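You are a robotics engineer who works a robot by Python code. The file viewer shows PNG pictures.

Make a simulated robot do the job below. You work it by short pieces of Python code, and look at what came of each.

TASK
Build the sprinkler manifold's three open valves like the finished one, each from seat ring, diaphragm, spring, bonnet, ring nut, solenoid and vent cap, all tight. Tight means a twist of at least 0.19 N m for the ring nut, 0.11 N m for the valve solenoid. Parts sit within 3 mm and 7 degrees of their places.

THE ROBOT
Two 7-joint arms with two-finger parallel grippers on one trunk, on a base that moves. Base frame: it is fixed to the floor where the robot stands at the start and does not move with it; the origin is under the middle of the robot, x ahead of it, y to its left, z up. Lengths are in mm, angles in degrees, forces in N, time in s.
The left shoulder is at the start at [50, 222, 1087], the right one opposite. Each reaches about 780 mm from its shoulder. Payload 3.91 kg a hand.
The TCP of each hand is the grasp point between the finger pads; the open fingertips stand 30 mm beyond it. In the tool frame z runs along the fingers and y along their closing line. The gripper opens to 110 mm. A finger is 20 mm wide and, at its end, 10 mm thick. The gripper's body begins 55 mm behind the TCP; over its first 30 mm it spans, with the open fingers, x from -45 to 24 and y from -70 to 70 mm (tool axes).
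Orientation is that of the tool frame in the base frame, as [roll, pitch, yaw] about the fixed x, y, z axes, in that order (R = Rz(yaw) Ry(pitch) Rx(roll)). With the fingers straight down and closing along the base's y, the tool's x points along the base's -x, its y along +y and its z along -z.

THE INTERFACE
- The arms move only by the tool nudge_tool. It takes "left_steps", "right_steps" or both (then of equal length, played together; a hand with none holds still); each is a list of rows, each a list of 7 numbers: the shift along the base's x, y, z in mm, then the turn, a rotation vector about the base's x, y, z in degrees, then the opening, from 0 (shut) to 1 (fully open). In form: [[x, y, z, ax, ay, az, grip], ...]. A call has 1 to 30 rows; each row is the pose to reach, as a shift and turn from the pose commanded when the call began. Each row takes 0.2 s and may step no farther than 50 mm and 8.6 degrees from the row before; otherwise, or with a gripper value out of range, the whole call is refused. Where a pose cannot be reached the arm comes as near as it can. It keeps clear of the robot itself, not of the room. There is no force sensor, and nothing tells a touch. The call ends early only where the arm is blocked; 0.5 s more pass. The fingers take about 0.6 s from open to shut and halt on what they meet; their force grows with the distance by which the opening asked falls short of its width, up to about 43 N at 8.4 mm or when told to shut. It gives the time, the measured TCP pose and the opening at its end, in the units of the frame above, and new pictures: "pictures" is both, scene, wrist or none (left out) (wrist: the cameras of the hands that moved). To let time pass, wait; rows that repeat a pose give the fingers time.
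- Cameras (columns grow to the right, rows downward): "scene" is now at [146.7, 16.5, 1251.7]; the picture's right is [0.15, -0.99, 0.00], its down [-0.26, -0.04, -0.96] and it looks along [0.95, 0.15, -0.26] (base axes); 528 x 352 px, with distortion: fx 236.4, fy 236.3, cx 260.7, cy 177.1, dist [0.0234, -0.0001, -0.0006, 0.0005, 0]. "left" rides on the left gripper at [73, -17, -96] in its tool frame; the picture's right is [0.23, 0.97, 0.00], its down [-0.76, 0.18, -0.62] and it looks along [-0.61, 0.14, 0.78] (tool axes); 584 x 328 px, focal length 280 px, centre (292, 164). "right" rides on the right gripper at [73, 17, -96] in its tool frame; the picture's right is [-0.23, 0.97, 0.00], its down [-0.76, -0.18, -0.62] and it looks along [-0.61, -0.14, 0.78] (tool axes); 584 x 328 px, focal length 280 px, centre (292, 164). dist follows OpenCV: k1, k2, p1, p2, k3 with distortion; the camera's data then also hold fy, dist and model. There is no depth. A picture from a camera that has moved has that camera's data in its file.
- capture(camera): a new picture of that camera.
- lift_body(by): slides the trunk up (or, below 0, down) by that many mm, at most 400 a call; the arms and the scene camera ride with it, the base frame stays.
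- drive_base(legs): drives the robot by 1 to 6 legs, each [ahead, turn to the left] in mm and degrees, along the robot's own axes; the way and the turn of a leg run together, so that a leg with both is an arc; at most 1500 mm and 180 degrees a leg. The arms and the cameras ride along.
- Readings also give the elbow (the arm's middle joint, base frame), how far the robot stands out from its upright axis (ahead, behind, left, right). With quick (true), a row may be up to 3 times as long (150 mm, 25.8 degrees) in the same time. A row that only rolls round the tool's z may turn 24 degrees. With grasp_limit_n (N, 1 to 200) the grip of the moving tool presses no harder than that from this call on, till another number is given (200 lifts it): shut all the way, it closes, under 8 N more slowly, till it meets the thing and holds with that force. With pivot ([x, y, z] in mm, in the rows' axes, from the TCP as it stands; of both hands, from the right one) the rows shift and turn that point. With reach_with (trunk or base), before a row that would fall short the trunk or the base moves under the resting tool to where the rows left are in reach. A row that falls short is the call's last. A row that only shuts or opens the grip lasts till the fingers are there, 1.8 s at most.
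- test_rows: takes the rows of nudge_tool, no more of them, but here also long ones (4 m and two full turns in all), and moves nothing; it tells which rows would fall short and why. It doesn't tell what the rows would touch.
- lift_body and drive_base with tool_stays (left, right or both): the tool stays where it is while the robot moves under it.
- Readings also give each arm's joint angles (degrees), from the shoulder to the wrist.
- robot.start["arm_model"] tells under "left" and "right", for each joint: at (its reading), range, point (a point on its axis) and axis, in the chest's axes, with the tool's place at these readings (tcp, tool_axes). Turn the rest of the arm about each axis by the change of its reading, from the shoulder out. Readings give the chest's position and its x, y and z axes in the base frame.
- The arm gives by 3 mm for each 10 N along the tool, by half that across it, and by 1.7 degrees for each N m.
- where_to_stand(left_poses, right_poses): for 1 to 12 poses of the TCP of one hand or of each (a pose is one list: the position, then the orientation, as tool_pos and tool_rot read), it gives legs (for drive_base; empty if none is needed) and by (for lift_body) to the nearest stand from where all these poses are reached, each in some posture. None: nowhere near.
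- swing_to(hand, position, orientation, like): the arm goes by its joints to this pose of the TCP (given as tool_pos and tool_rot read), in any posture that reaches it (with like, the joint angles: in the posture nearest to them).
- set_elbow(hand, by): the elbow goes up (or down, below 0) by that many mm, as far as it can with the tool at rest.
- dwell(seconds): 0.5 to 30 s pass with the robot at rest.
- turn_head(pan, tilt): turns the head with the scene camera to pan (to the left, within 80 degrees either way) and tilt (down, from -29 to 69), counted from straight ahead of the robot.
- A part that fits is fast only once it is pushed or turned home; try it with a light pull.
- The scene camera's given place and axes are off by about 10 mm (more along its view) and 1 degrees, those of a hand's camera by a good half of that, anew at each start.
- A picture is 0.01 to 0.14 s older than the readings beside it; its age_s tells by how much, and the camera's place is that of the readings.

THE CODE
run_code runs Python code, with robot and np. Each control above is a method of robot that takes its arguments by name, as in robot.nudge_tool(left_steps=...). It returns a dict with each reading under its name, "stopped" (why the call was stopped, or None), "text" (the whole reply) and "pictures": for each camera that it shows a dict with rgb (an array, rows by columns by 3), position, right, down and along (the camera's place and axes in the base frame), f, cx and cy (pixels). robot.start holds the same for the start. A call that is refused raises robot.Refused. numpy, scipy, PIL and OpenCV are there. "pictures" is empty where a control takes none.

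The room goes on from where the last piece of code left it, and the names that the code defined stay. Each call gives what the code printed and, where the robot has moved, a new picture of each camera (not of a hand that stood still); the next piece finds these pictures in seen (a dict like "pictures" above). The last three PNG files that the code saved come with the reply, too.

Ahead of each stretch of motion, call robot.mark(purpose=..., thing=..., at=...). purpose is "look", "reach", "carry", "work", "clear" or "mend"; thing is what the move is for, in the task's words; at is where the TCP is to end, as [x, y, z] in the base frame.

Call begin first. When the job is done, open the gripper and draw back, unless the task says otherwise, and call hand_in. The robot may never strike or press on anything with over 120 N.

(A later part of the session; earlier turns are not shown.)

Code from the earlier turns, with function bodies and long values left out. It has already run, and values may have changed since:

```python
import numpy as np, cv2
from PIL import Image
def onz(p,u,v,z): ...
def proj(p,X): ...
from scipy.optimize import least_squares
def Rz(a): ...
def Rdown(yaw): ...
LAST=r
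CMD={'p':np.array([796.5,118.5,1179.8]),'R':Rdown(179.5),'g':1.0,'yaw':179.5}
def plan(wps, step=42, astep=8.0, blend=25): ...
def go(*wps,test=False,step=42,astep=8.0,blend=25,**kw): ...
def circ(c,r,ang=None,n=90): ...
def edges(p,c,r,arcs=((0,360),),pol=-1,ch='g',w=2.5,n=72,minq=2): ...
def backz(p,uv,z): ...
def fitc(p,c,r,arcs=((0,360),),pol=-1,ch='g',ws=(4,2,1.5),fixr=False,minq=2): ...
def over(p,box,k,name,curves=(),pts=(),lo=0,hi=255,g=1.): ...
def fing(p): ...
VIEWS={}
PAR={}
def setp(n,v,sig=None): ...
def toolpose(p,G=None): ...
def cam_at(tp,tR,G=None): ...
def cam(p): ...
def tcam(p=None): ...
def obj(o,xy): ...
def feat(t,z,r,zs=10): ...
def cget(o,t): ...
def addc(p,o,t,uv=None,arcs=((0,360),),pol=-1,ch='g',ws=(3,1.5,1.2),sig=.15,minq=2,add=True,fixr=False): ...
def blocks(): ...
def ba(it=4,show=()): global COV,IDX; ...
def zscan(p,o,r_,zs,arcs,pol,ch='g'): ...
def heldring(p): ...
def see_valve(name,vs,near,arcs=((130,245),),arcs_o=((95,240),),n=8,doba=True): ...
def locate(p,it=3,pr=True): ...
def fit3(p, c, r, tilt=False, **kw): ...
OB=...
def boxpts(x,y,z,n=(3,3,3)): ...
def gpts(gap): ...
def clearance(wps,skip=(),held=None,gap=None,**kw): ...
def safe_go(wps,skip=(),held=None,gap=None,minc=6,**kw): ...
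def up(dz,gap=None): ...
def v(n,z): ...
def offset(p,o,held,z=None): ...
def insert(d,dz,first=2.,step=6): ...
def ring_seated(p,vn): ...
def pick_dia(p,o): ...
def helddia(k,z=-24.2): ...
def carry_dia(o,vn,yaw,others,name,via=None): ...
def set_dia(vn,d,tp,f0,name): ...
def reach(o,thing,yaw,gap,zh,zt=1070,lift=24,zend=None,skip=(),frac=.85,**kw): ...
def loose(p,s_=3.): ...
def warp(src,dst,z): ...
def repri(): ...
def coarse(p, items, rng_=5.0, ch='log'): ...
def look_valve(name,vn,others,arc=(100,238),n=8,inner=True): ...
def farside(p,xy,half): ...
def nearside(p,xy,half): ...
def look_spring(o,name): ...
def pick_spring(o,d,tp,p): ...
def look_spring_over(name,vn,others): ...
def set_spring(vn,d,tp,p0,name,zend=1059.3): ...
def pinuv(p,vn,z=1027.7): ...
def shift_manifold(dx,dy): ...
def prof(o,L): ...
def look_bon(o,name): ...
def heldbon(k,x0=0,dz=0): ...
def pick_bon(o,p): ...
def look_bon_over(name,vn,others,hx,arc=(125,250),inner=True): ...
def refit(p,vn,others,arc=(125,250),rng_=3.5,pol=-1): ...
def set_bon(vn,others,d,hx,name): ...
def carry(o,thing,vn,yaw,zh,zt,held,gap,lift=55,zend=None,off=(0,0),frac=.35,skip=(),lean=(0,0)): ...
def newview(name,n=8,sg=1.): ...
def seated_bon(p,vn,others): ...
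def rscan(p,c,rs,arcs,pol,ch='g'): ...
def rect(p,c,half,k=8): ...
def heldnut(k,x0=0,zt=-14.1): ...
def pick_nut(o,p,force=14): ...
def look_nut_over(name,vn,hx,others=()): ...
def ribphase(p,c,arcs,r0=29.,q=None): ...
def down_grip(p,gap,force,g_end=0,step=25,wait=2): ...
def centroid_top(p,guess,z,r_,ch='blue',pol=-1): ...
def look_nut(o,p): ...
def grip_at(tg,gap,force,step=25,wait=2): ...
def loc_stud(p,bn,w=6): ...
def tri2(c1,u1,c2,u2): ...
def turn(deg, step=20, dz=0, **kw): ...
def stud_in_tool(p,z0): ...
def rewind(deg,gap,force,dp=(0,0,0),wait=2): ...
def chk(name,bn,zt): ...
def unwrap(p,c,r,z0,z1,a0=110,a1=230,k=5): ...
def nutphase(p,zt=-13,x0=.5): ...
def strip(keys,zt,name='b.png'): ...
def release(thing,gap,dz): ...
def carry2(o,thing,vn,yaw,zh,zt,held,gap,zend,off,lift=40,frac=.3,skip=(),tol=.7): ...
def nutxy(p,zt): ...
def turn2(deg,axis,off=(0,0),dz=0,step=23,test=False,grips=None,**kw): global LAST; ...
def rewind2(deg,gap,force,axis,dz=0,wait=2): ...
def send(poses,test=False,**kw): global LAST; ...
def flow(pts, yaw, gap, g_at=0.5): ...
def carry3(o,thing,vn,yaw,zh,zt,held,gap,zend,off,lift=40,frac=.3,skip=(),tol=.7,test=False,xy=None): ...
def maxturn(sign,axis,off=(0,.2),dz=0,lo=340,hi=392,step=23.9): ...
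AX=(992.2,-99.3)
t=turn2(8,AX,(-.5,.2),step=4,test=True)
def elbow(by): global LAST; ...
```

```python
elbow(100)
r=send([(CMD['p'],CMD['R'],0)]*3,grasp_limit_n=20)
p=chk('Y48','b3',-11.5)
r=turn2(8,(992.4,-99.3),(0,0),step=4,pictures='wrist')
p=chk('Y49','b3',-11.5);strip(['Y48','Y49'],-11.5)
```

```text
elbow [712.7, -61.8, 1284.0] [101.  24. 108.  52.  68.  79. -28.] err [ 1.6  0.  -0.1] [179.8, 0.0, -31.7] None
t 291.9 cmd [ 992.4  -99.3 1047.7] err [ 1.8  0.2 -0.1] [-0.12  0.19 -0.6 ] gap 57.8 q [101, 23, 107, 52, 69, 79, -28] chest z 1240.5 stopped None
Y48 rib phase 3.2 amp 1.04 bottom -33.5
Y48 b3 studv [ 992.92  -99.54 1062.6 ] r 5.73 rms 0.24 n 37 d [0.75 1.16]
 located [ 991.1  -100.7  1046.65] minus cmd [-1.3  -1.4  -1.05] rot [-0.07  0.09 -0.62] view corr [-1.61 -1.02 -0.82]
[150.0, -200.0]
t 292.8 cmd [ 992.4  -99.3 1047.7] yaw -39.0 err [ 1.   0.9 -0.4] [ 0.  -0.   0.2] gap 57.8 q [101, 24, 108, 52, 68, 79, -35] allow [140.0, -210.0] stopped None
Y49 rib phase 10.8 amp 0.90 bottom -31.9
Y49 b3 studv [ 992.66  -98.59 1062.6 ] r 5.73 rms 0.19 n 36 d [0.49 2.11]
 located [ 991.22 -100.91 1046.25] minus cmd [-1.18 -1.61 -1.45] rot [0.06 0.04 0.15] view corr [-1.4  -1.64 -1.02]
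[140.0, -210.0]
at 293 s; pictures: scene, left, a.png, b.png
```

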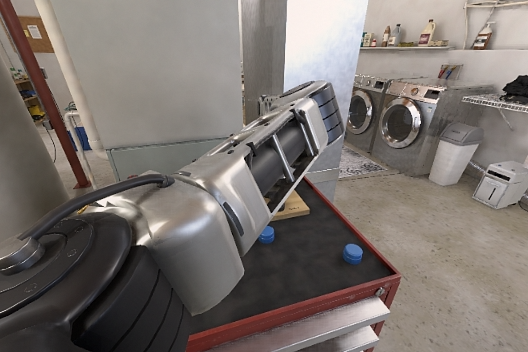

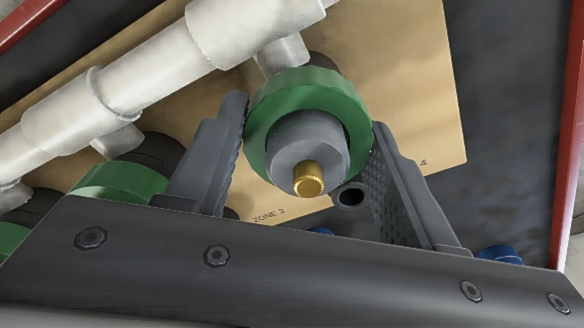

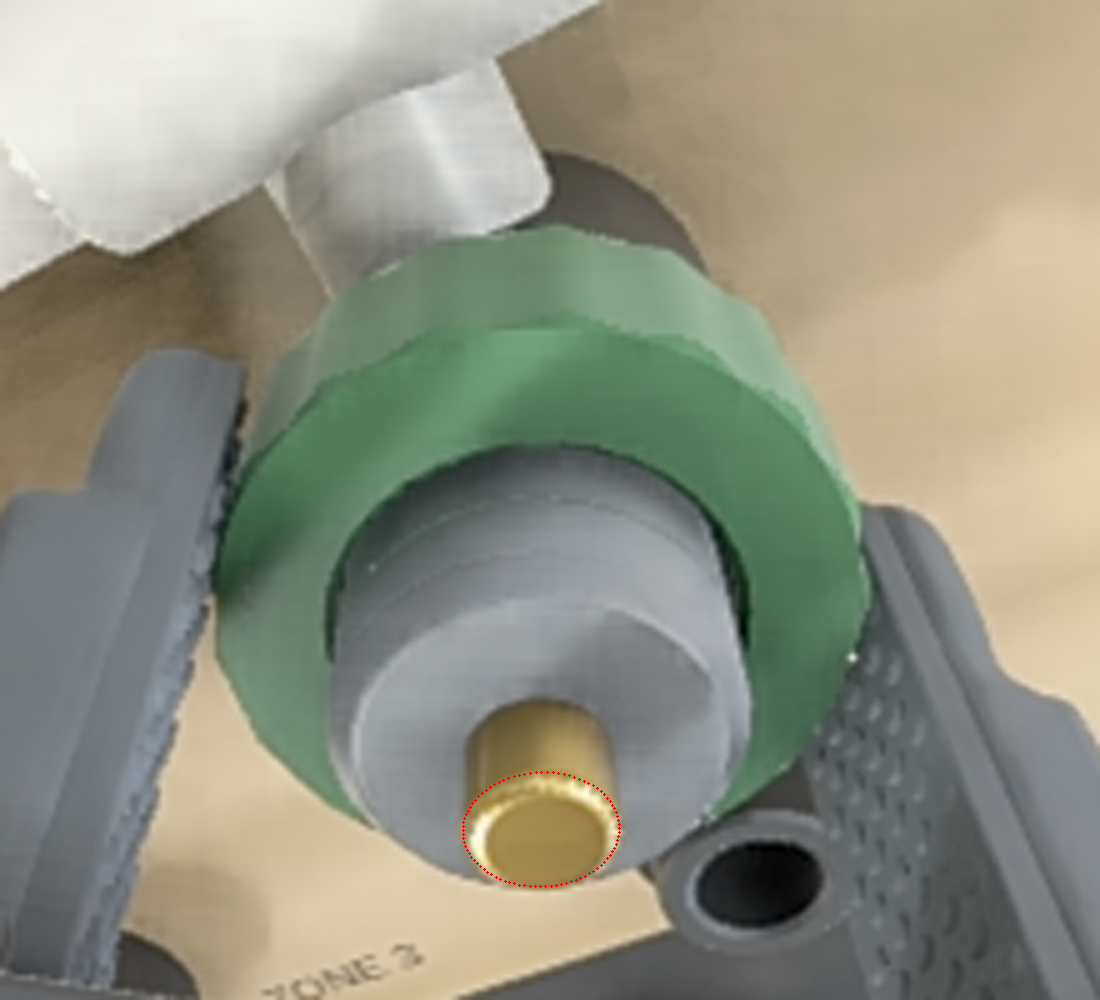

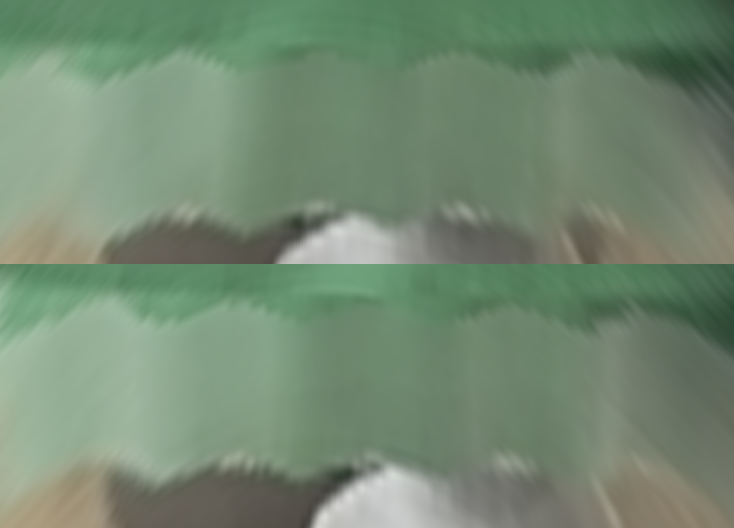

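```python
SOL=np.array([[922,382,980],[972,383,980],[1022,384,980.]])
for k,p in VIEWS.items():
    q=cam(p);uv=proj(q,SOL);dd=(SOL-q['position'])@q['along']
    ok=(uv[:,0]>5)&(uv[:,0]<579)&(uv[:,1]>5)&(uv[:,1]<320)&(dd>0)
    if ok.any(): print(k,np.round(q['position']),np.round(uv).astype(int).tolist(),np.round(dd))
sc=robot.capture(camera='scene')['pictures']['scene']
```

```text
A [ 729.   97. 1272.] [[466, 175], [447, 200], [430, 222]] [383. 413. 444.]
B [ 726.  153. 1156.] [[469, 245], [443, 271], [422, 292]] [286. 316. 347.]
C [ 723.  151. 1103.] [[496, 295], [463, 319], [437, 339]] [248. 278. 309.]
D [ 725.  153. 1084.] [[509, 318], [473, 341], [444, 359]] [231. 262. 292.]
E [ 916.  113. 1192.] [[648, 58], [590, 117], [545, 163]] [206. 236. 267.]
J [ 634.  316. 1104.] [[213, 314], [199, 333], [187, 348]] [274. 301. 329.]
T3 [ 759.   88. 1118.] [[577, 269], [535, 296], [501, 318]] [246. 277. 307.]
U5 [ 920.  116. 1157.] [[706, 69], [631, 135], [575, 184]] [176. 206. 237.]
U6 [ 920.  117. 1158.] [[704, 69], [629, 135], [574, 184]] [176. 207. 237.]
U7 [ 918.  115. 1159.] [[702, 72], [628, 136], [573, 185]] [178. 208. 239.]
W1 [ 781.  147. 1114.] [[542, 248], [500, 280], [467, 306]] [221. 252. 283.]
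W2 [ 922.  116. 1167.] [[692, 61], [621, 126], [568, 175]] [183. 213. 243.]
W4 [ 715.   93. 1116.] [[535, 295], [501, 317], [473, 335]] [271. 301. 332.]
X6 [ 670.  127. 1132.] [[469, 297], [444, 317], [424, 334]] [305. 335. 366.]
X11 [ 742.  316. 1132.] [[281, 228], [263, 259], [248, 283]] [238. 267. 297.]
X13 [ 919.  113. 1182.] [[667, 59], [603, 120], [555, 167]] [196. 227. 257.]
X14 [ 918.  115. 1156.] [[708, 73], [632, 139], [576, 187]] [175. 206. 236.]
Y1 [ 679.  217. 1117.] [[322, 303], [300, 321], [280, 337]] [289. 316. 344.]
Y3 [ 925.   99. 1176.] [[603, 135], [545, 176], [499, 209]] [230. 258. 286.]
Y4 [ 711.  198. 1223.] [[347, 212], [327, 234], [310, 253]] [358. 386. 414.]
Y5 [ 678.  222. 1121.] [[320, 300], [298, 319], [279, 335]] [290. 317. 345.]
Y7 [ 679.  226. 1117.] [[315, 301], [292, 320], [274, 335]] [286. 313. 341.]
Y9 [ 679.  219. 1106.] [[321, 313], [298, 331], [278, 346]] [280. 308. 336.]
Y10 [ 925.  100. 1174.] [[603, 140], [545, 181], [498, 214]] [229. 257. 285.]
Y11 [ 925.   98. 1150.] [[628, 157], [563, 199], [511, 231]] [211. 240. 268.]
Y12 [ 925.   99. 1150.] [[629, 157], [563, 199], [512, 232]] [211. 239. 267.]
Y14 [1042.   92. 1147.] [[175, 270], [132, 251], [82, 228]] [310. 288. 266.]
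Y15 [ 932.   89. 1147.] [[579, 199], [519, 229], [470, 254]] [235. 260. 286.]
Y16 [ 919.  113. 1143.] [[720, 90], [638, 154], [578, 201]] [170. 201. 231.]
Y18 [1010.   68. 1143.] [[299, 294], [257, 289], [213, 283]] [330. 323. 317.]
Y19 [ 929.   94. 1140.] [[615, 184], [549, 221], [497, 249]] [215. 242. 269.]
Y22 [1039.   87. 1139.] [[191, 282], [148, 265], [99, 246]] [311. 291. 270.]
Y23 [ 929.   95. 1137.] [[618, 189], [551, 225], [498, 253]] [213. 240. 267.]
Y36 [ 936.  -27. 1138.] [[661, 247], [600, 271], [549, 291]] [261. 287. 313.]
at 293 s; pictures: none, as the robot has not moved
```

```python
def cr(k,box,kk=6,curves=()): return over(cam(VIEWS[k]),box,kk,None,curves,g=.65)
Image.fromarray(cr('X11',(215,175,335,295),9)).save('a.png')
Image.fromarray(np.hstack([cr('Y4',(285,175,385,275),6),cr('A',(405,140,505,240),6)])).save('b.png')
Image.fromarray(np.hstack([cr('Y3',(444,100,584,260),5),cr('E',(464,40,584,200),5)])).save('c.png')
```

```text
at 293 s; pictures: a.png, b.png, c.png
```

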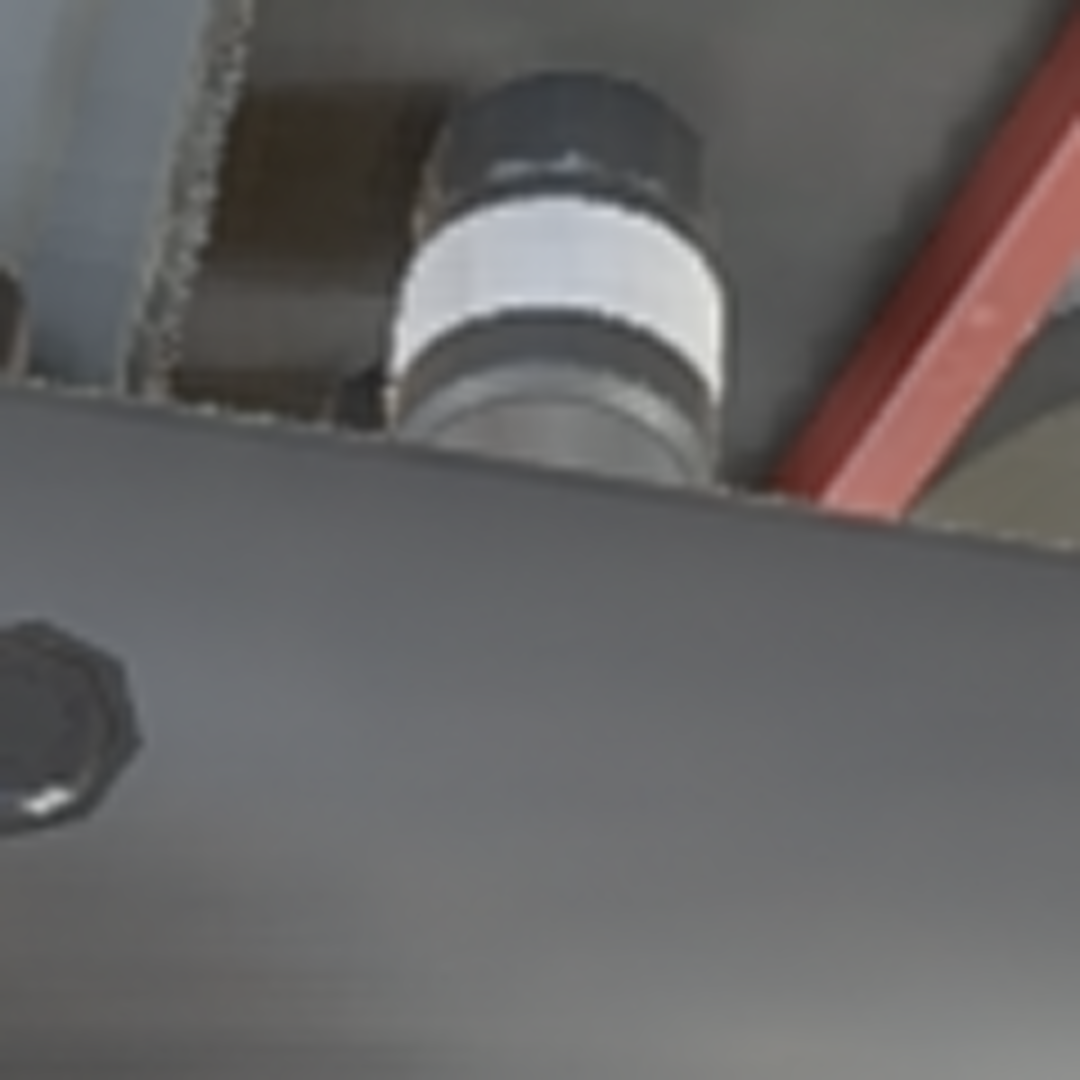

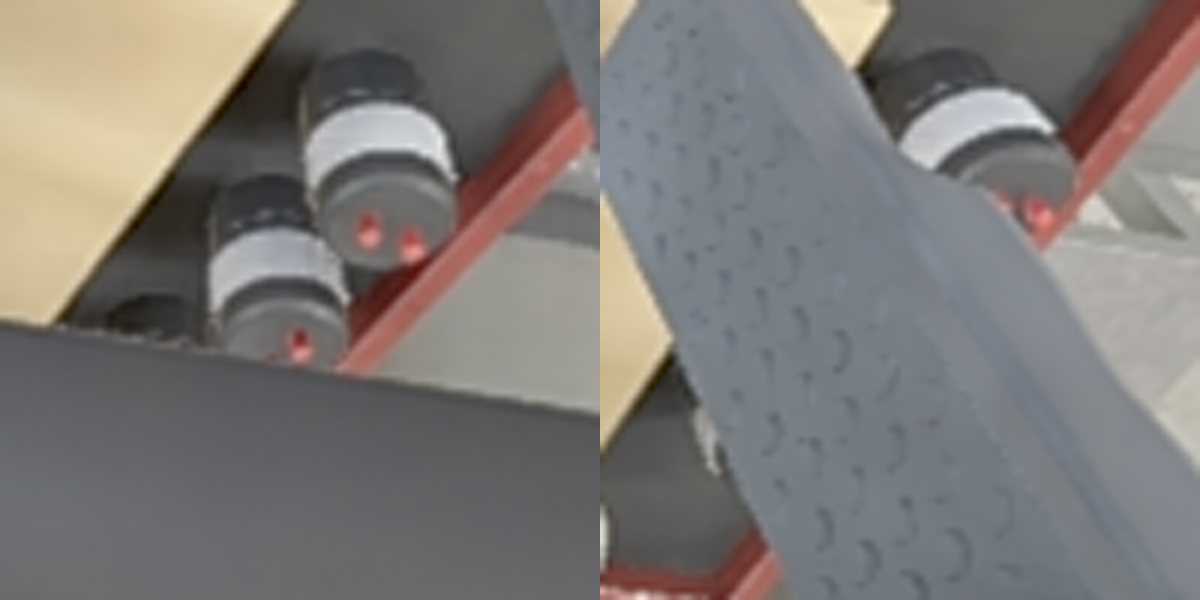

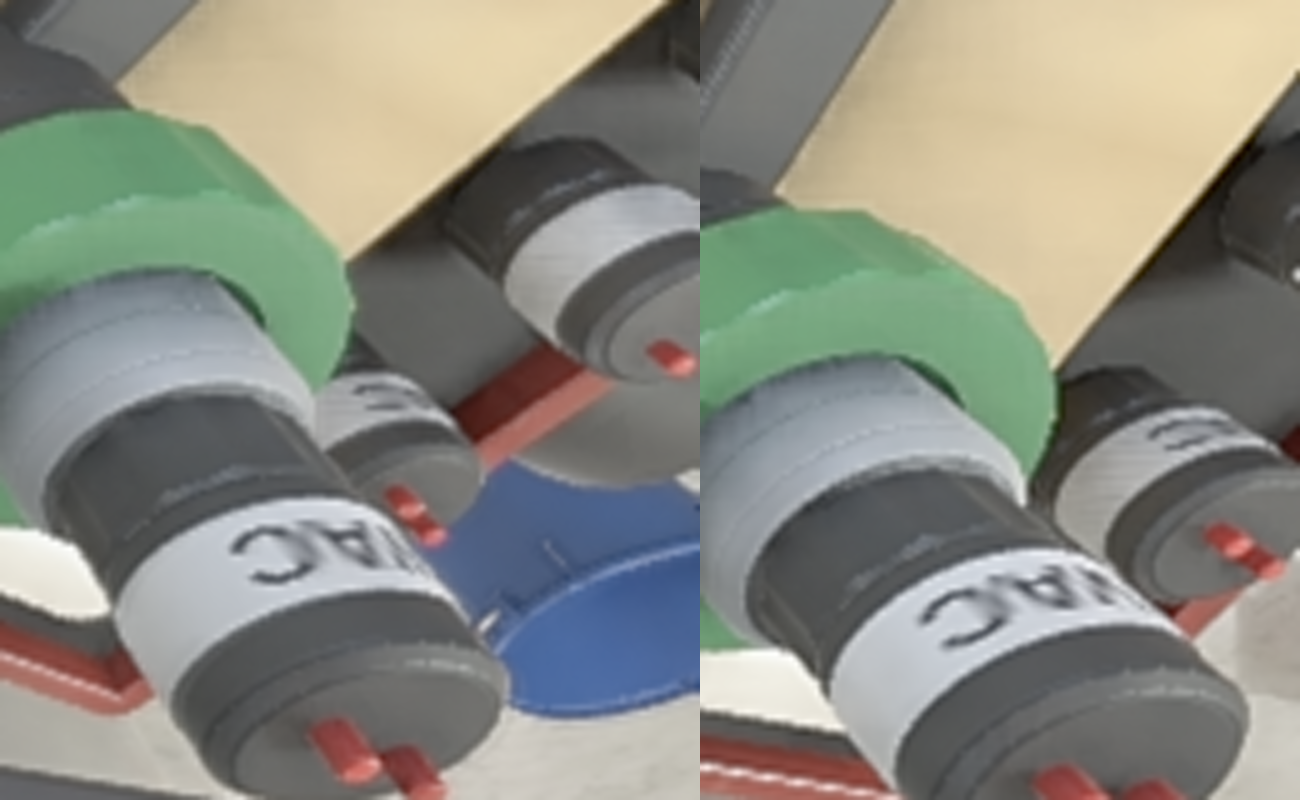

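```python
def lab(p,xy,z,r_): return circ(np.r_[xy,z],r_)
xy0=np.array([PAR['v0.x'],PAR['v0.y']]);print(xy0)
cv=[lab(None,xy0,z,14.5) for z in (1054,1072,1085,1094)]
Image.fromarray(np.hstack([cr('Y3',(444,130,584,290),5,cv),cr('E',(464,80,584,240),5,cv)])).save('c.png')
cv=[lab(None,xy,z-96,14.5) for xy in ((922,382),(972,383)) for z in (1054,1072,1085)]
Image.fromarray(np.hstack([cr('Y4',(300,175,380,275),6,cv),cr('X11',(240,175,320,275),6,cv)])).save('b.png')
```

```text
[982.55 254.56]
at 293 s; pictures: c.png, b.png
```

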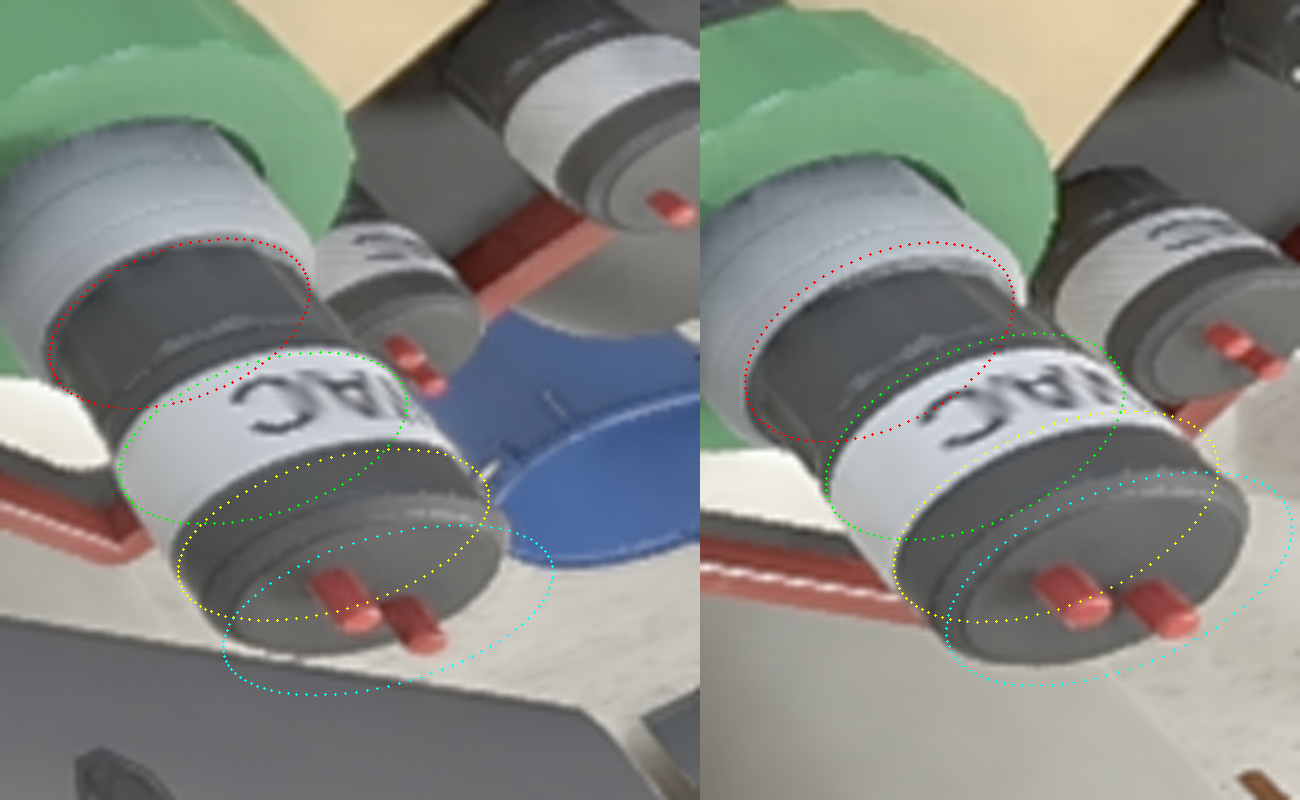

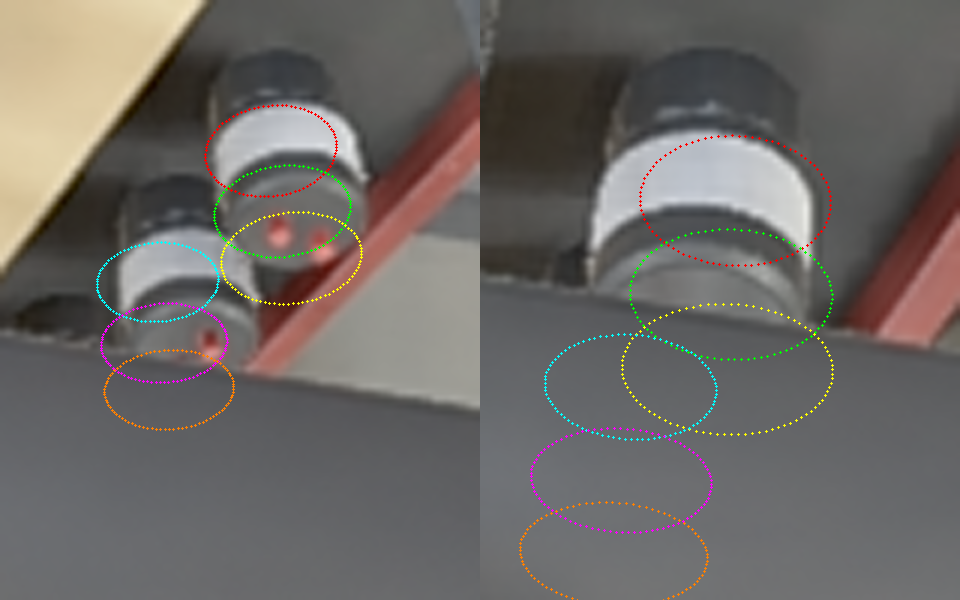

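```python
def lab_edges(p,xy,z,r_,pol,w=3,half=65,minq=15):
    q=cam(p) if 'T0' in p else p
    a=np.degrees(np.arctan2(q['position'][1]-xy[1],q['position'][0]-xy[0]))
    return edges(q,np.r_[xy,z],r_,((a-half,a+half),),pol,'g',w,n=120,minq=minq)
def circ_res(q,e,xy,z,r_):
    X=backz(q,e,z)[:,:2];return np.linalg.norm(X-xy,axis=1)-r_
x=np.array([14.8,1071.7,1084.5,0,0])
ks=['Y3','X13','Y10','X14','Y16','Y20']
for w in (3,2,1.5):
    Es=[(cam(VIEWS[k]),lab_edges(VIEWS[k],xy0+x[3:],x[1+j],x[0],(-1,1)[j],w),j) for k in ks for j in(0,1)]
    Es=[e for e in Es if len(e[1])>8]
    f=lambda x:np.r_[np.concatenate([circ_res(q,e,xy0+x[3:],x[1+j],x[0]) for q,e,j in Es]),x[3:]*1.]
    so=least_squares(f,x,loss='cauchy',f_scale=.3);x=so.x
    print(x,[len(e[1]) for e in Es],np.median(np.abs(so.fun)))
SR,SZ1,SZ2=x[0],x[1]-1054,x[2]-1054
for k,uv in (('Y4',(300+280/6,175+50/6)),('Y4',(300+180/6,175+175/6)),('Y4',(300+60/6,175+295/6)),('X11',(240+232/6,175+47/6))):
    q=cam(VIEWS[k]);X=onz(q,*uv,958);d=X[:2]-q['position'][:2];print(k,X[:2]+d/np.linalg.norm(d)*14)
```

```text
[  13.53 1074.24 1086.18   -1.53   -5.11] [44, 44, 44, 43, 35, 44, 35, 24, 27, 14, 21] 0.2027357612594649
[  13.42 1074.28 1086.19   -1.54   -5.3 ] [44, 44, 44, 44, 14, 10, 37, 25, 27, 14, 21] 0.15505833834870497
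[  13.5  1074.25 1086.16   -1.5    -5.19] [44, 44, 44, 44, 11, 20, 9, 28, 14, 21] 0.12601715196512053
Y4 [906.06 376.99]
Y4 [949.36 377.49]
Y4 [999.36 372.88]
X11 [907.11 372.02]
at 293 s; pictures: none, as the robot has not moved
```

```python
S_xy=np.array([[906.5,374.5],[951,375.],[999,374.]]);g=np.array([15.,17.7,30.3])
vis={0:['Y4','X11'],1:['Y4','Y3','Y10'],2:['E','X13']}
for it,w in enumerate((4,3,2,1.5)):
    Es=[]
    for i,ks_ in vis.items():
        for k in ks_:
            for j in (0,1):
                e=lab_edges(VIEWS[k],S_xy[i],958+g[1+j],g[0],(-1,1)[j],w,minq=20)
                if len(e)>6: Es.append((cam(VIEWS[k]),e,i,j,k))
    def f(x):
        return np.r_[np.concatenate([circ_res(q,e,x[2*i:2*i+2],958+x[7+j],x[6]) for q,e,i,j,k in Es]),(x[6:]-[15,17.7,30.3])*2]
    so=least_squares(f,np.r_[S_xy.ravel(),g],loss='cauchy',f_scale=.5);S_xy=so.x[:6].reshape(3,2);g=so.x[6:]
    print(S_xy.ravel(),g,[(e[4],e[2],len(e[1])) for e in Es],np.median(np.abs(so.fun)))
cv=[circ(np.r_[xy,958+z],g[0]) for xy in S_xy for z in (g[1],g[2])]
Image.fromarray(np.hstack([cr('Y4',(300,175,380,275),6,cv),cr('X11',(240,175,320,275),6,cv)])).save('b.png')
Image.fromarray(np.hstack([cr('Y3',(484,110,584,230),6,cv),cr('X13',(484,90,584,210),6,cv)])).save('c.png')
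```

```text
[905.26 371.53 947.96 373.71 995.6  369.83] [13.62 17.81 30.52] [('Y4', 0, 44), ('Y4', 0, 44), ('X11', 0, 44), ('X11', 0, 43), ('Y4', 1, 44), ('Y4', 1, 44), ('Y3', 1, 35), ('Y3', 1, 32), ('Y10', 1, 28), ('Y10', 1, 26), ('E', 2, 44), ('E', 2, 44), ('X13', 2, 39), ('X13', 2, 35)] 0.41964946228638667
[905.01 371.35 947.71 373.54 995.51 369.58] [13.35 17.76 30.44] [('Y4', 0, 44), ('Y4', 0, 44), ('X11', 0, 44), ('X11', 0, 44), ('Y4', 1, 44), ('Y4', 1, 44), ('Y3', 1, 44), ('Y3', 1, 40), ('Y10', 1, 41), ('Y10', 1, 40), ('E', 2, 44), ('E', 2, 44), ('X13', 2, 44), ('X13', 2, 40)] 0.4293202963591547
[905.17 371.5  947.88 373.66 995.67 369.65] [13.47 17.74 30.4 ] [('Y4', 0, 44), ('Y4', 0, 44), ('X11', 0, 44), ('X11', 0, 44), ('Y4', 1, 44), ('Y4', 1, 44), ('Y3', 1, 44), ('Y3', 1, 40), ('Y10', 1, 26), ('Y10', 1, 23), ('E', 2, 44), ('E', 2, 44), ('X13', 2, 44), ('X13', 2, 40)] 0.3793421728830406
[905.17 371.45 947.87 373.61 995.64 369.67] [13.4  17.68 30.33] [('Y4', 0, 44), ('Y4', 0, 44), ('X11', 0, 44), ('X11', 0, 44), ('Y4', 1, 44), ('Y4', 1, 44), ('Y3', 1, 41), ('Y3', 1, 40), ('Y10', 1, 18), ('Y10', 1, 16), ('E', 2, 44), ('E', 2, 44), ('X13', 2, 44), ('X13', 2, 40)] 0.3721815985054917
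at 293 s; pictures: b.png, c.png
```

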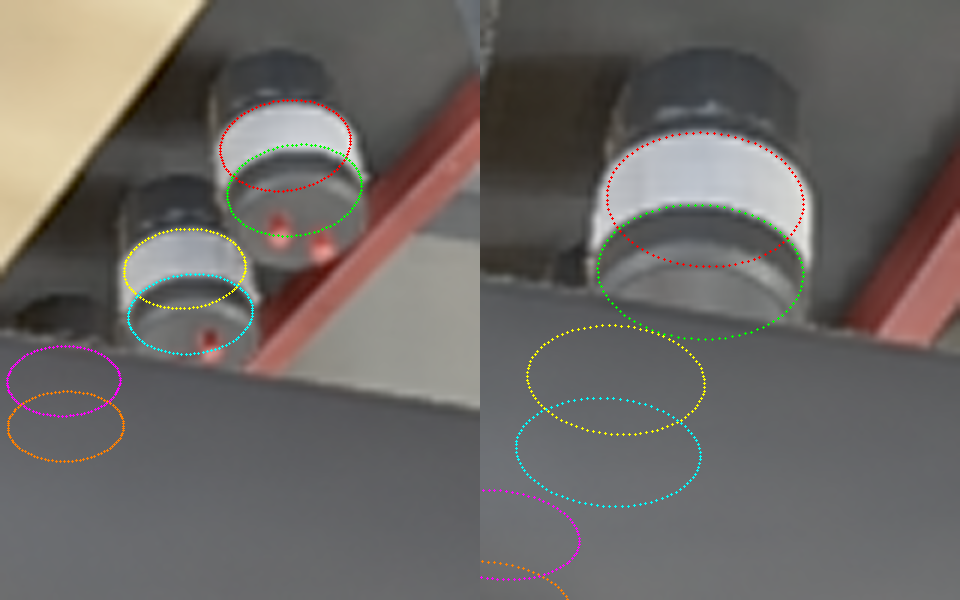

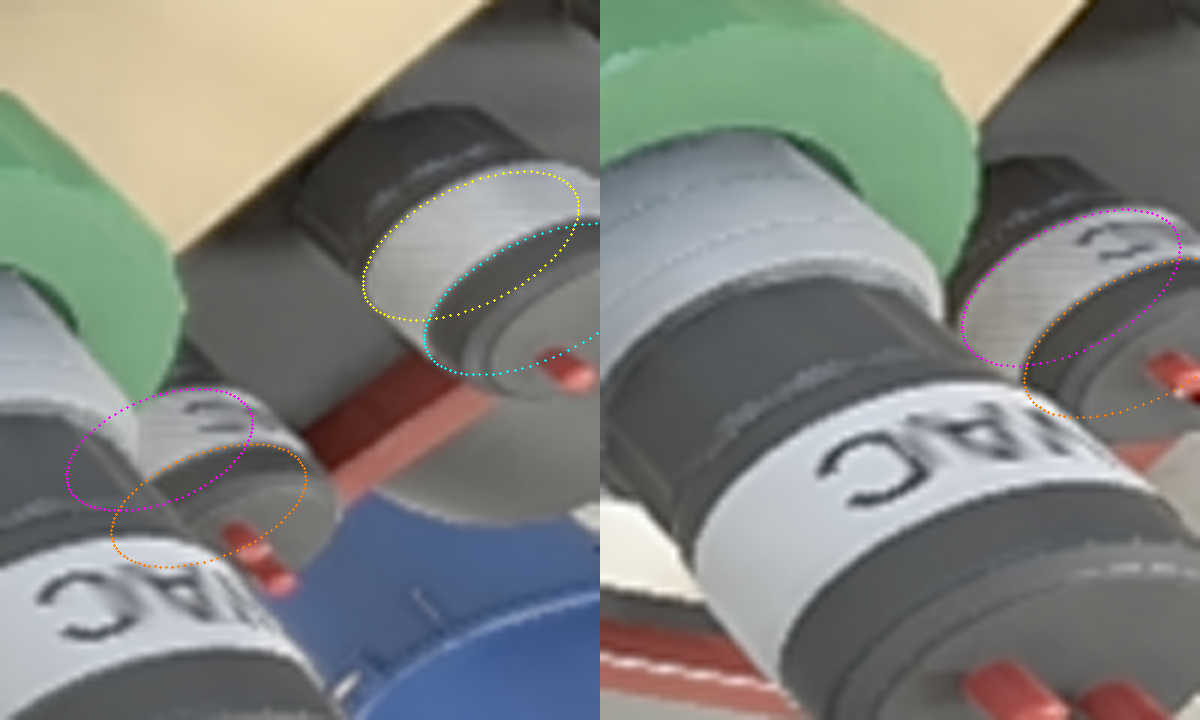

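```python
OB['sol1']=[906.5,372,15.5,1002];OB['sol2']=[949.5,374,15.5,1002];OB['sol3']=[996,371,15.5,1002]
OB['v3'][2]=18;OB['v3n']=[OB['v3'][0],OB['v3'][1],30,1036]
release('ring nut',76,64)
t=np.array([906.5,372,1044.]);p0=CMD['p'].copy()
wps=flow([p0+[0,0,68],[930,120,1135],[905,330,1115],t+[0,0,36],t],182,46,g_at=.9)
print([(np.round(w[0]),round(w[1]),round(w[2])) for w in wps],len(plan(wps,astep=8.4)[0]))
clearance(wps,('v3','v3n'));print(go(*wps,test=True,astep=8.4))
robot.mark(purpose='reach',thing='solenoid',at=[906.5,372.,1008.])
r=safe_go(wps,skip=('v3','v3n'),astep=8.4,minc=10)
p=newview('Z1',8,1.)
over(cam(p),(200,20,420,220),5,'a.png',[circ(np.r_[OB['sol1'][:2],958+z],14.6) for z in (17.7,30.3,36.5)],g=.7)
```

```text
t 293.4 cmd [ 992.4  -99.3 1047.7] err [ 0.9  0.7 -0.4] [ 0.06  0.08 -0.8 ] gap 75.6 q [101, 24, 108, 52, 68, 79, -36] chest z 1240.5 stopped None
[(array([ 992.,  -99., 1116.]), -13, 72), (array([ 930.,  120., 1135.]), 76, 60), (array([ 905.,  330., 1115.]), 158, 48), (array([ 906.,  372., 1080.]), 180, 46), (array([ 906.,  372., 1044.]), 182, 46)] 28
clearance [(13.1, 'v0'), (14.2, 'sol1'), (26.6, 'v2'), (27.3, 'sol2')]
every row is in reach
clearance [(13.1, 'v0'), (14.2, 'sol1'), (26.6, 'v2'), (27.3, 'sol2')]
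t 299.6 cmd [ 906.5  372.  1044. ] err [ 2.7  1.2 -0.2] [-0.11  0.2  -0.9 ] gap 45.8 q [111, 61, 83, 87, 79, 79, 109] chest z 1238.4 stopped None
at 300 s; pictures: scene, left, a.png
```

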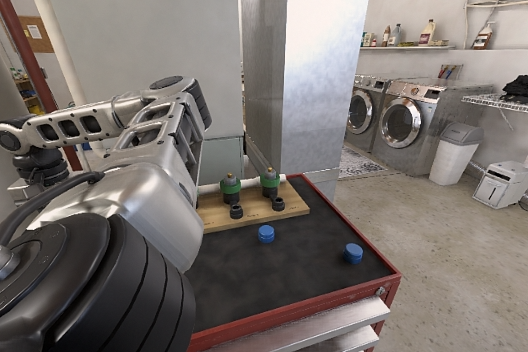

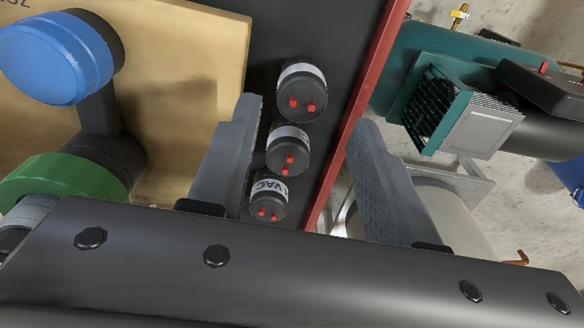

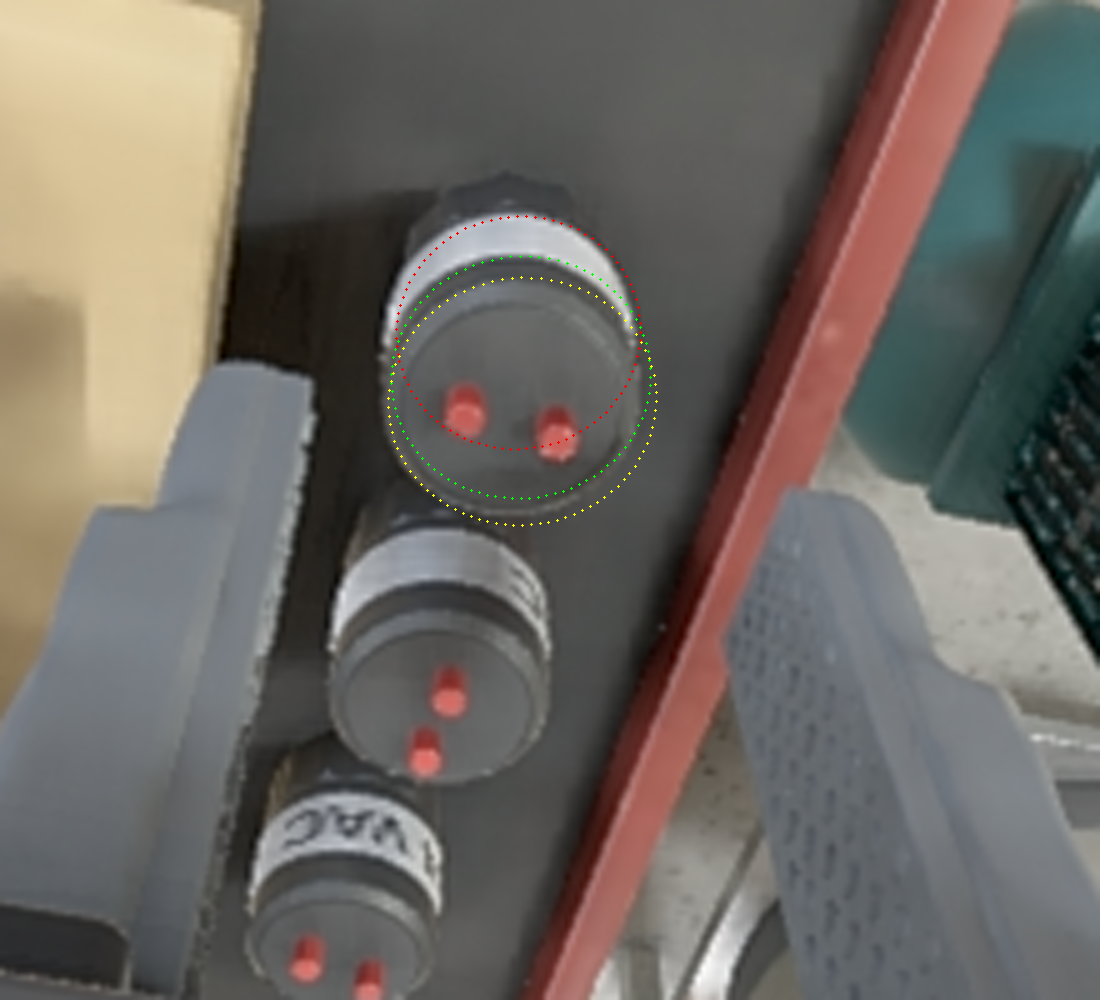

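```python
from scipy.ndimage import label as nlabel, center_of_mass
def fit_sol(q,xy,zb,g,free=False,half=72,ws=(5,3,1.5),pr=True):
    xy=np.array(xy,float);g=np.array(g,float)
    for w in ws:
        Es=[(lab_edges(q,xy,zb+g[1+j],g[0],(-1,1)[j],w,half=half,minq=20),j) for j in (0,1)]
        def f(x):
            G=x[2:] if free else g
            return np.r_[np.concatenate([circ_res(q,e,x[:2],zb+G[1+j],G[0]) for e,j in Es if len(e)]),[(x[3]+x[4]-48.)*1.] if free else []]
        so=least_squares(f,np.r_[xy,g] if free else xy,loss='cauchy',f_scale=.25);xy=so.x[:2]
        if free: g=so.x[2:]
    if pr: print('sol',xy,g,[len(e) for e,j in Es],'med',round(float(np.median(np.abs(so.fun))),2))
    return xy,g
def pins(q,xy,zp,R=11):
    im=q['f32'];red=im[...,0]-.5*(im[...,1]+im[...,2]);H_,W_=red.shape
    uu,vv=np.meshgrid(np.arange(W_),np.arange(H_));X=backz(q,np.c_[uu.ravel(),vv.ravel()].astype(float),zp)[:,:2].reshape(H_,W_,2)
    m=(np.linalg.norm(X-xy,axis=2)<R);thr=.5*red[m].max();lb,n=nlabel(m&(red>thr))
    sz=[(lb==i+1).sum() for i in range(n)];idx=np.argsort(sz)[::-1][:2]+1
    if n<2:
        P_=X[lb==idx[0]];c=P_.mean(0);u=np.linalg.svd(P_-c)[2][0];return c,np.degrees(np.arctan2(u[1],u[0]))%180,None
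    P_=[np.average(X[lb==i],axis=0,weights=red[lb==i]) for i in idx];d=P_[1]-P_[0]
    return (P_[0]+P_[1])/2,np.degrees(np.arctan2(d[1],d[0]))%180,np.linalg.norm(d)
q=cam(p)
for o in ('sol1','sol2','sol3'):
    xy,g_=fit_sol(q,OB[o][:2],958,(14.6,17.7,30.3),free=True)
    for zp in (996,998,1000): print('   pins',zp,pins(q,xy,zp))
print(toolpose(p)[0])
# board edge and rim
for uv,z in (((200+243/5,20+20/5),978),((200+215/5,20+350/5),978),((200+945/5,20+0),975),((200+575/5,20+990/5),975),((200+895/5,20),958),((200+530/5,20+990/5),958)): print(onz(q,*uv,z))
```

```text
sol [906.4  370.71] [14.38 17.45 30.55] [48, 48] med 0.06
   pins 996 (array([907.99, 371.17]), np.float64(88.74094227140935), np.float64(10.496947868330288))
   pins 998 (array([907.04, 370.87]), np.float64(88.74094227140573), np.float64(10.34686576822723))
   pins 1000 (array([906.1 , 370.57]), np.float64(88.74094227140712), np.float64(10.19678366812421))
sol [948.12 372.75] [14.35 17.65 30.35] [48, 48] med 0.07
   pins 996 (array([951.02, 373.36]), np.float64(175.6303018436589), np.float64(10.054832863157536))
   pins 998 (array([949.46, 373.03]), np.float64(175.63030184365996), np.float64(9.911071986070246))
   pins 1000 (array([947.9 , 372.69]), np.float64(175.63030184365888), np.float64(9.767311108983325))
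sol [996.62 369.75] [14.24 17.7  30.3 ] [48, 48] med 0.09
   pins 996 (array([1000.22,  370.33]), np.float64(74.7771771032512), np.float64(10.210826916094309))
   pins 998 (array([997.96, 370.04]), np.float64(74.77717710324916), np.float64(10.06483568449281))
   pins 1000 (array([995.69, 369.75]), np.float64(74.77717710325078), np.float64(9.918844452891078))
[ 909.03  373.05 1043.81]
[879.64 335.09 978.  ]
[916.18 337.42 978.  ]
[860.3  405.26 975.  ]
[1018.06  414.12  975.  ]
[863.67 405.56 958.  ]
[1038.9   412.61  958.  ]
at 300 s; pictures: none, as the robot has not moved
```

```python
SG=(14.35,17.55,30.45)
OB['sol1'][:2]=[906.4,370.7];OB['sol2'][:2]=[948.1,372.7];OB['sol3'][:2]=[996.4,369.8]
tg=np.array([906.4-1.6,370.7-.5,1008.])
r=grip_at(tg,41,20,step=20)
p=newview('Z2',6,.8);tp=toolpose(p)[0];zb=958-tp[2];print(tp,zb)
q=tcam(p);hxy,_=fit_sol(q,[0,.2],zb,SG);print(pins(q,hxy,zb+41.4))
over(q,(220,20,400,200),6,'a.png',[circ(np.r_[hxy,zb+z],14.35) for z in (0,17.55,30.45)],g=.7)
```

```text
t 300.5 cmd [ 904.8  370.2 1008. ] err [ 0.9 -0.1  0.4] [-0.2   0.09 -0.4 ] gap 41.6 q [110, 62, 90, 88, 79, 73, 109] chest z 1238.4 stopped None
t 302.5 cmd [ 904.8  370.2 1008. ] err [0.4 1.  1. ] [-0.21  0.19 -0.4 ] gap 27.0 q [110, 62, 90, 88, 79, 73, 109] chest z 1238.4 stopped None
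[ 904.79  371.49 1008.63] -50.62589852687779
sol [1.08 0.24] [14.35 17.55 30.45] [41, 44] med 0.06
(array([0.62, 0.13]), np.float64(89.05651231335177), np.float64(9.381977082471078))
at 303 s; pictures: scene, left, a.png
```

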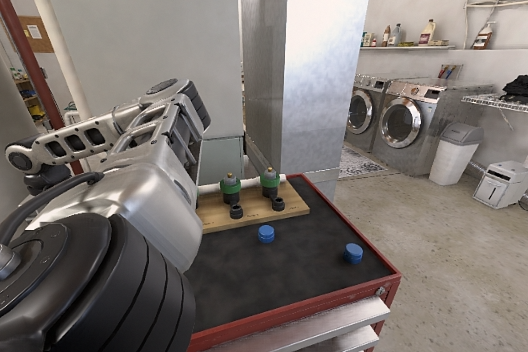

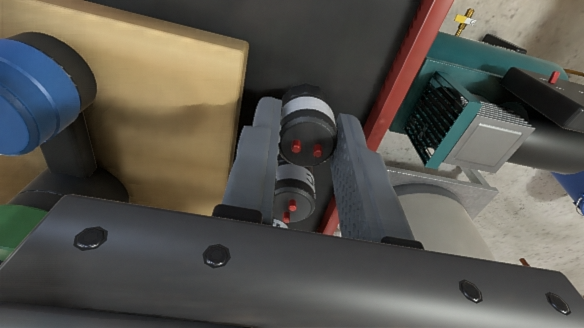

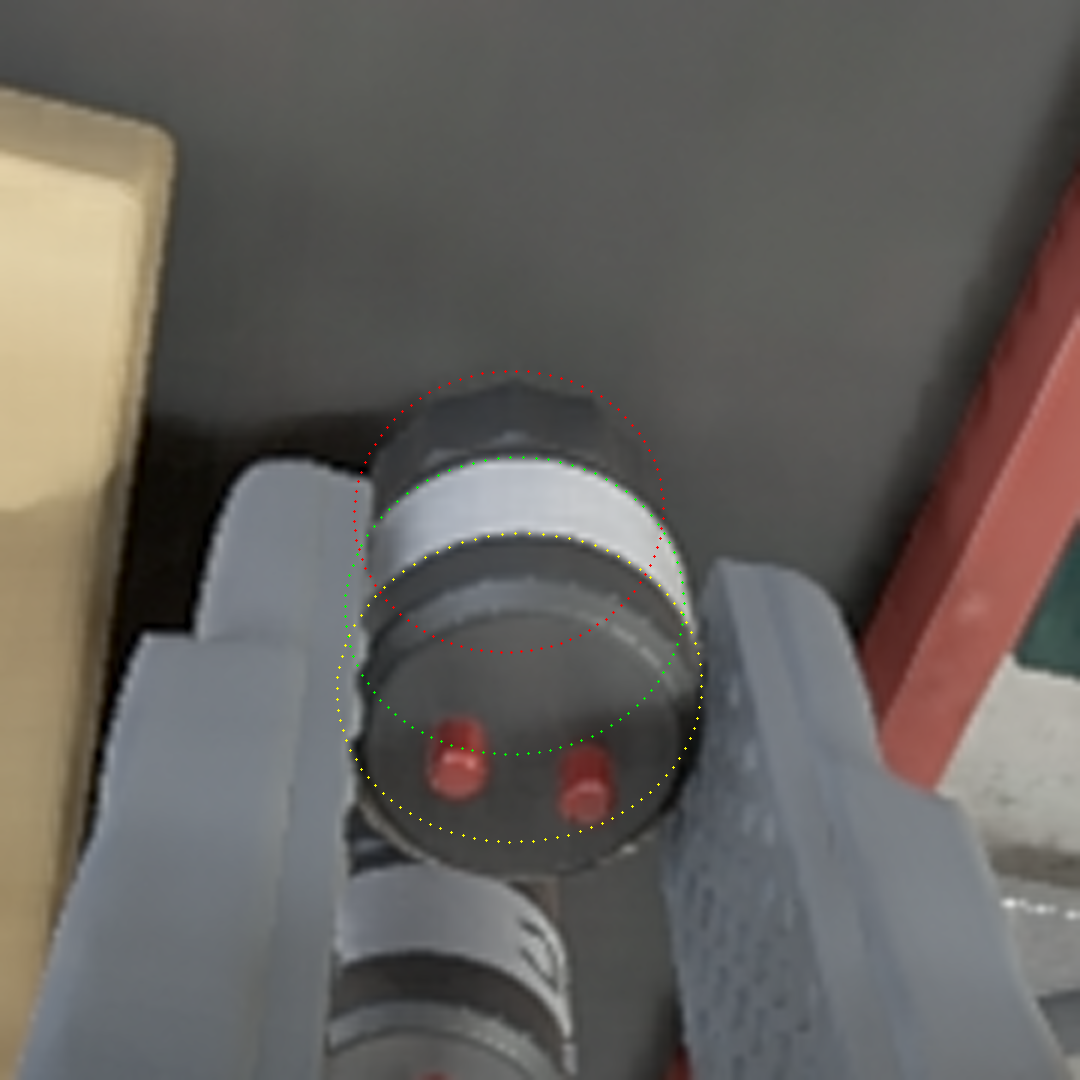

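```python
def nut_hole(q,xy,half=55,ws=(5,2,1.3)):
    a=np.degrees(np.arctan2(q['position'][1]-xy[1],q['position'][0]-xy[0]))
    return fitc(q,np.r_[xy[:2],1035.1],17.8,arcs=((a-half,a+half),),pol=1,ch='green',ws=ws,fixr=True,minq=8)
def stud_base(q,xy,half=70,ws=(5,2,1.3)):
    a=np.degrees(np.arctan2(q['position'][1]-xy[1],q['position'][0]-xy[0]))
    return fitc(q,np.r_[xy[:2],1054.],5.9,arcs=((a-half,a+half),),pol=-1,ch='red',ws=ws,fixr=True,minq=8)
for vn,ks_ in (('v1',['Y23','Y24','Y25','Y27','Y30','Y33','Y35']),('v2',['Y36','Y37']),('v3',['Y46','Y47','Y48','Y49'])):
    for k in ks_:
        q=cam(VIEWS[k]);xy=v('b'+vn[1],0)[:2]
        a=nut_hole(q,v(vn,0)[:2],half=75);b=stud_base(q,xy);d=b['c'][:2]-a['c'][:2];u=a['c'][:2]-q['position'][:2];u/=np.linalg.norm(u)
        print(vn,k,'nut',a['c'][:2],a['n'],round(a['rms'],2),'stud-nut',d,b['n'],round(b['rms'],2),'view dir',u)
```

```text
v1 Y23 nut [986.92 137.37] 25 0.2 stud-nut [-0.43 -0.32] 28 0.07 view dir [0.8 0.6]
v1 Y24 nut [986.66 137.6 ] 23 0.22 stud-nut [-0.15 -0.68] 28 0.07 view dir [0.95 0.3 ]
v1 Y25 nut [986.43 137.31] 30 0.14 stud-nut [-0.12 -0.39] 28 0.09 view dir [ 0.3  -0.95]
v1 Y27 nut [986.27 137.71] 30 0.14 stud-nut [-0.02 -0.41] 28 0.08 view dir [ 0.15 -0.99]
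v1 Y30 nut [987.01 137.11] 28 0.22 stud-nut [-0.11 -0.43] 28 0.07 view dir [0.43 0.9 ]
v1 Y33 nut [987.99 136.69] 30 0.25 stud-nut [-0.53 -1.8 ] 28 0.09 view dir [0.38 0.93]
v1 Y35 nut [988.35 137.13] 29 0.24 stud-nut [-0.62 -1.81] 28 0.07 view dir [0.37 0.93]
v2 Y36 nut [990.53  18.25] 26 0.2 stud-nut [0.06 0.26] 28 0.08 view dir [0.77 0.64]
v2 Y37 nut [990.28  18.2 ] 28 0.25 stud-nut [0.22 0.26] 28 0.07 view dir [0.84 0.54]
v3 Y46 nut [ 992.85 -100.56] 28 0.24 stud-nut [-0.22  0.05] 28 0.13 view dir [0.97 0.25]
v3 Y47 nut [ 992.78 -100.58] 27 0.26 stud-nut [-0.09 -0.05] 28 0.08 view dir [0.99 0.13]
v3 Y48 nut [ 991.7  -101.36] 29 0.19 stud-nut [0.2  0.72] 28 0.08 view dir [-0.97  0.23]
v3 Y49 nut [ 991.39 -101.24] 28 0.21 stud-nut [0.3  0.58] 28 0.11 view dir [-0.94  0.35]
at 303 s; pictures: none, as the robot has not moved
```

```python
STUD={'v1':np.array([986.9,135.0]),'v2':np.array([990.4,18.4]),'v3':np.array([993.4,-99.2])}
SOFF={'v1':np.array([-.15,-.45]),'v2':np.array([.15,.25]),'v3':np.array([.05,.3])}
def carry4(o,thing,via,xy,yaw,zh,zt,held,gap,zend,off,lift=40,skip=(),tol=.7,test=False,minc=8):
    g0=LAST['left_finger_gap'];ob=OB.pop(o,None);p0=CMD['p'].copy()
    V=lambda z:np.r_[xy,z]-Rz(yaw-180)@np.array([off[0],off[1],0.])
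    if test:
        wps=flow([p0+[0,0,lift]]+via+[V(zt),V(zh)],yaw,0);clearance(wps,skip,held,gap);print(go(*wps,test=True,astep=8.4),len(plan(wps,astep=8.4)[0]))
        if ob is not None: OB[o]=ob
        return
    robot.mark(purpose='carry',thing=thing,at=V(zend).tolist())
    send([(p0+[0,0,z],CMD['R'],0) for z in (7,lift*.55,lift)])
    assert abs(LAST['left_finger_gap']-g0)<tol,'lost'
    wps=flow(via+[V(zt),V(zh+3)],yaw,0)
    assert clearance(wps,skip,held,gap)>=minc
    t_=go(*wps,test=True,astep=8.4);assert t_.startswith('every row'),t_
    ps,yw=plan(wps,astep=8.4);ps+=[(V(zh+1),Rdown(yaw),0),(V(zh),Rdown(yaw),0)]
    r=send(ps,pictures='wrist');CMD['yaw']=yw;return r
def look_sol_over(name,vn,zb):
    p=newview(name,8,.8);q=cam(p);tp,tR=toolpose(p)
    hxy,_=fit_sol(tcam(p),[0,.2],zb,SG);pc=pins(tcam(p),hxy,zb+41.4);print('pins',pc)
    a=nut_hole(q,STUD[vn],half=75,ws=(7,3,1.5,1.3))
    an=np.degrees(np.arctan2(q['position'][1]-a['c'][1],q['position'][0]-a['c'][0]))
    b=fitc(q,np.r_[a['c'][:2],1014.3],28.75,arcs=((an-50,an+50),),pol=-1,ch='green',ws=(3,2),fixr=True)
    hp=tp+(tR@Rdown(180).T)@np.r_[hxy,zb];st=a['c'][:2]+SOFF[vn]
    print('tool',tp,'minus cmd',tp-p['cp'],'hole',a['c'],a['n'],round(a['rms'],2),'outer',b['c'],b['n'],'held bottom',hp,'to go',st-hp[:2])
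    over(q,(230,0,390,180),6,'a.png',[circ(a['c'],17.8),circ(np.r_[st,1054],14.9),circ(hp,13.5),circ(b['c'],28.75)],g=.7)
    return p,st,hp
via=[np.array([908,330,1110.]),np.array([925,200,1140.]),np.array([965,10,1140.])]
args=('sol1','solenoid',via,STUD['v3'],164,1118,1138,(15,51),27,1105,(1.08,.24))
carry4(*args,lift=50,skip=('v3','v3n'),test=True)
carry4(*args,lift=50,skip=('v3','v3n'))
ZB=-50.6
p,st,hp=look_sol_over('Z3','v3',ZB)
```

```text
clearance [(12.9, 'sol2'), (24.7, 'v2'), (28.4, 'v1'), (31.3, 'v0')]
every row is in reach 15
t 303.5 cmd [ 904.8  370.2 1058. ] err [0.6 0.6 2. ] [-0.2   0.09 -0.4 ] gap 27.0 q [111, 60, 80, 88, 79, 82, 109] chest z 1238.4 stopped None
clearance [(15.7, 'sol2'), (24.7, 'v2'), (28.5, 'v1'), (31.4, 'v0')]
t 307.0 cmd [ 992.3   -99.13 1118.  ] err [ 0.1   2.53 -0.4 ] [-0.12 -0.07 -0.5 ] gap 26.9 q [100, 22, 88, 51, 83, 94, 165] chest z 1238.4 stopped None
sol [1.12 0.23] [14.35 17.55 30.45] [40, 44] med 0.05
pins (array([0.64, 0.03]), np.float64(92.5725779344764), np.float64(9.161645389357925))
tool [ 992.81  -97.22 1117.83] minus cmd [ 0.51  1.92 -0.17] hole [ 993.75  -98.8  1035.1 ] 29 0.27 outer [ 994.39  -98.84 1014.3 ] 20 held bottom [ 993.99  -97.43 1067.23] to go [-0.19 -1.07]
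at 307 s; pictures: scene, left, a.png
```

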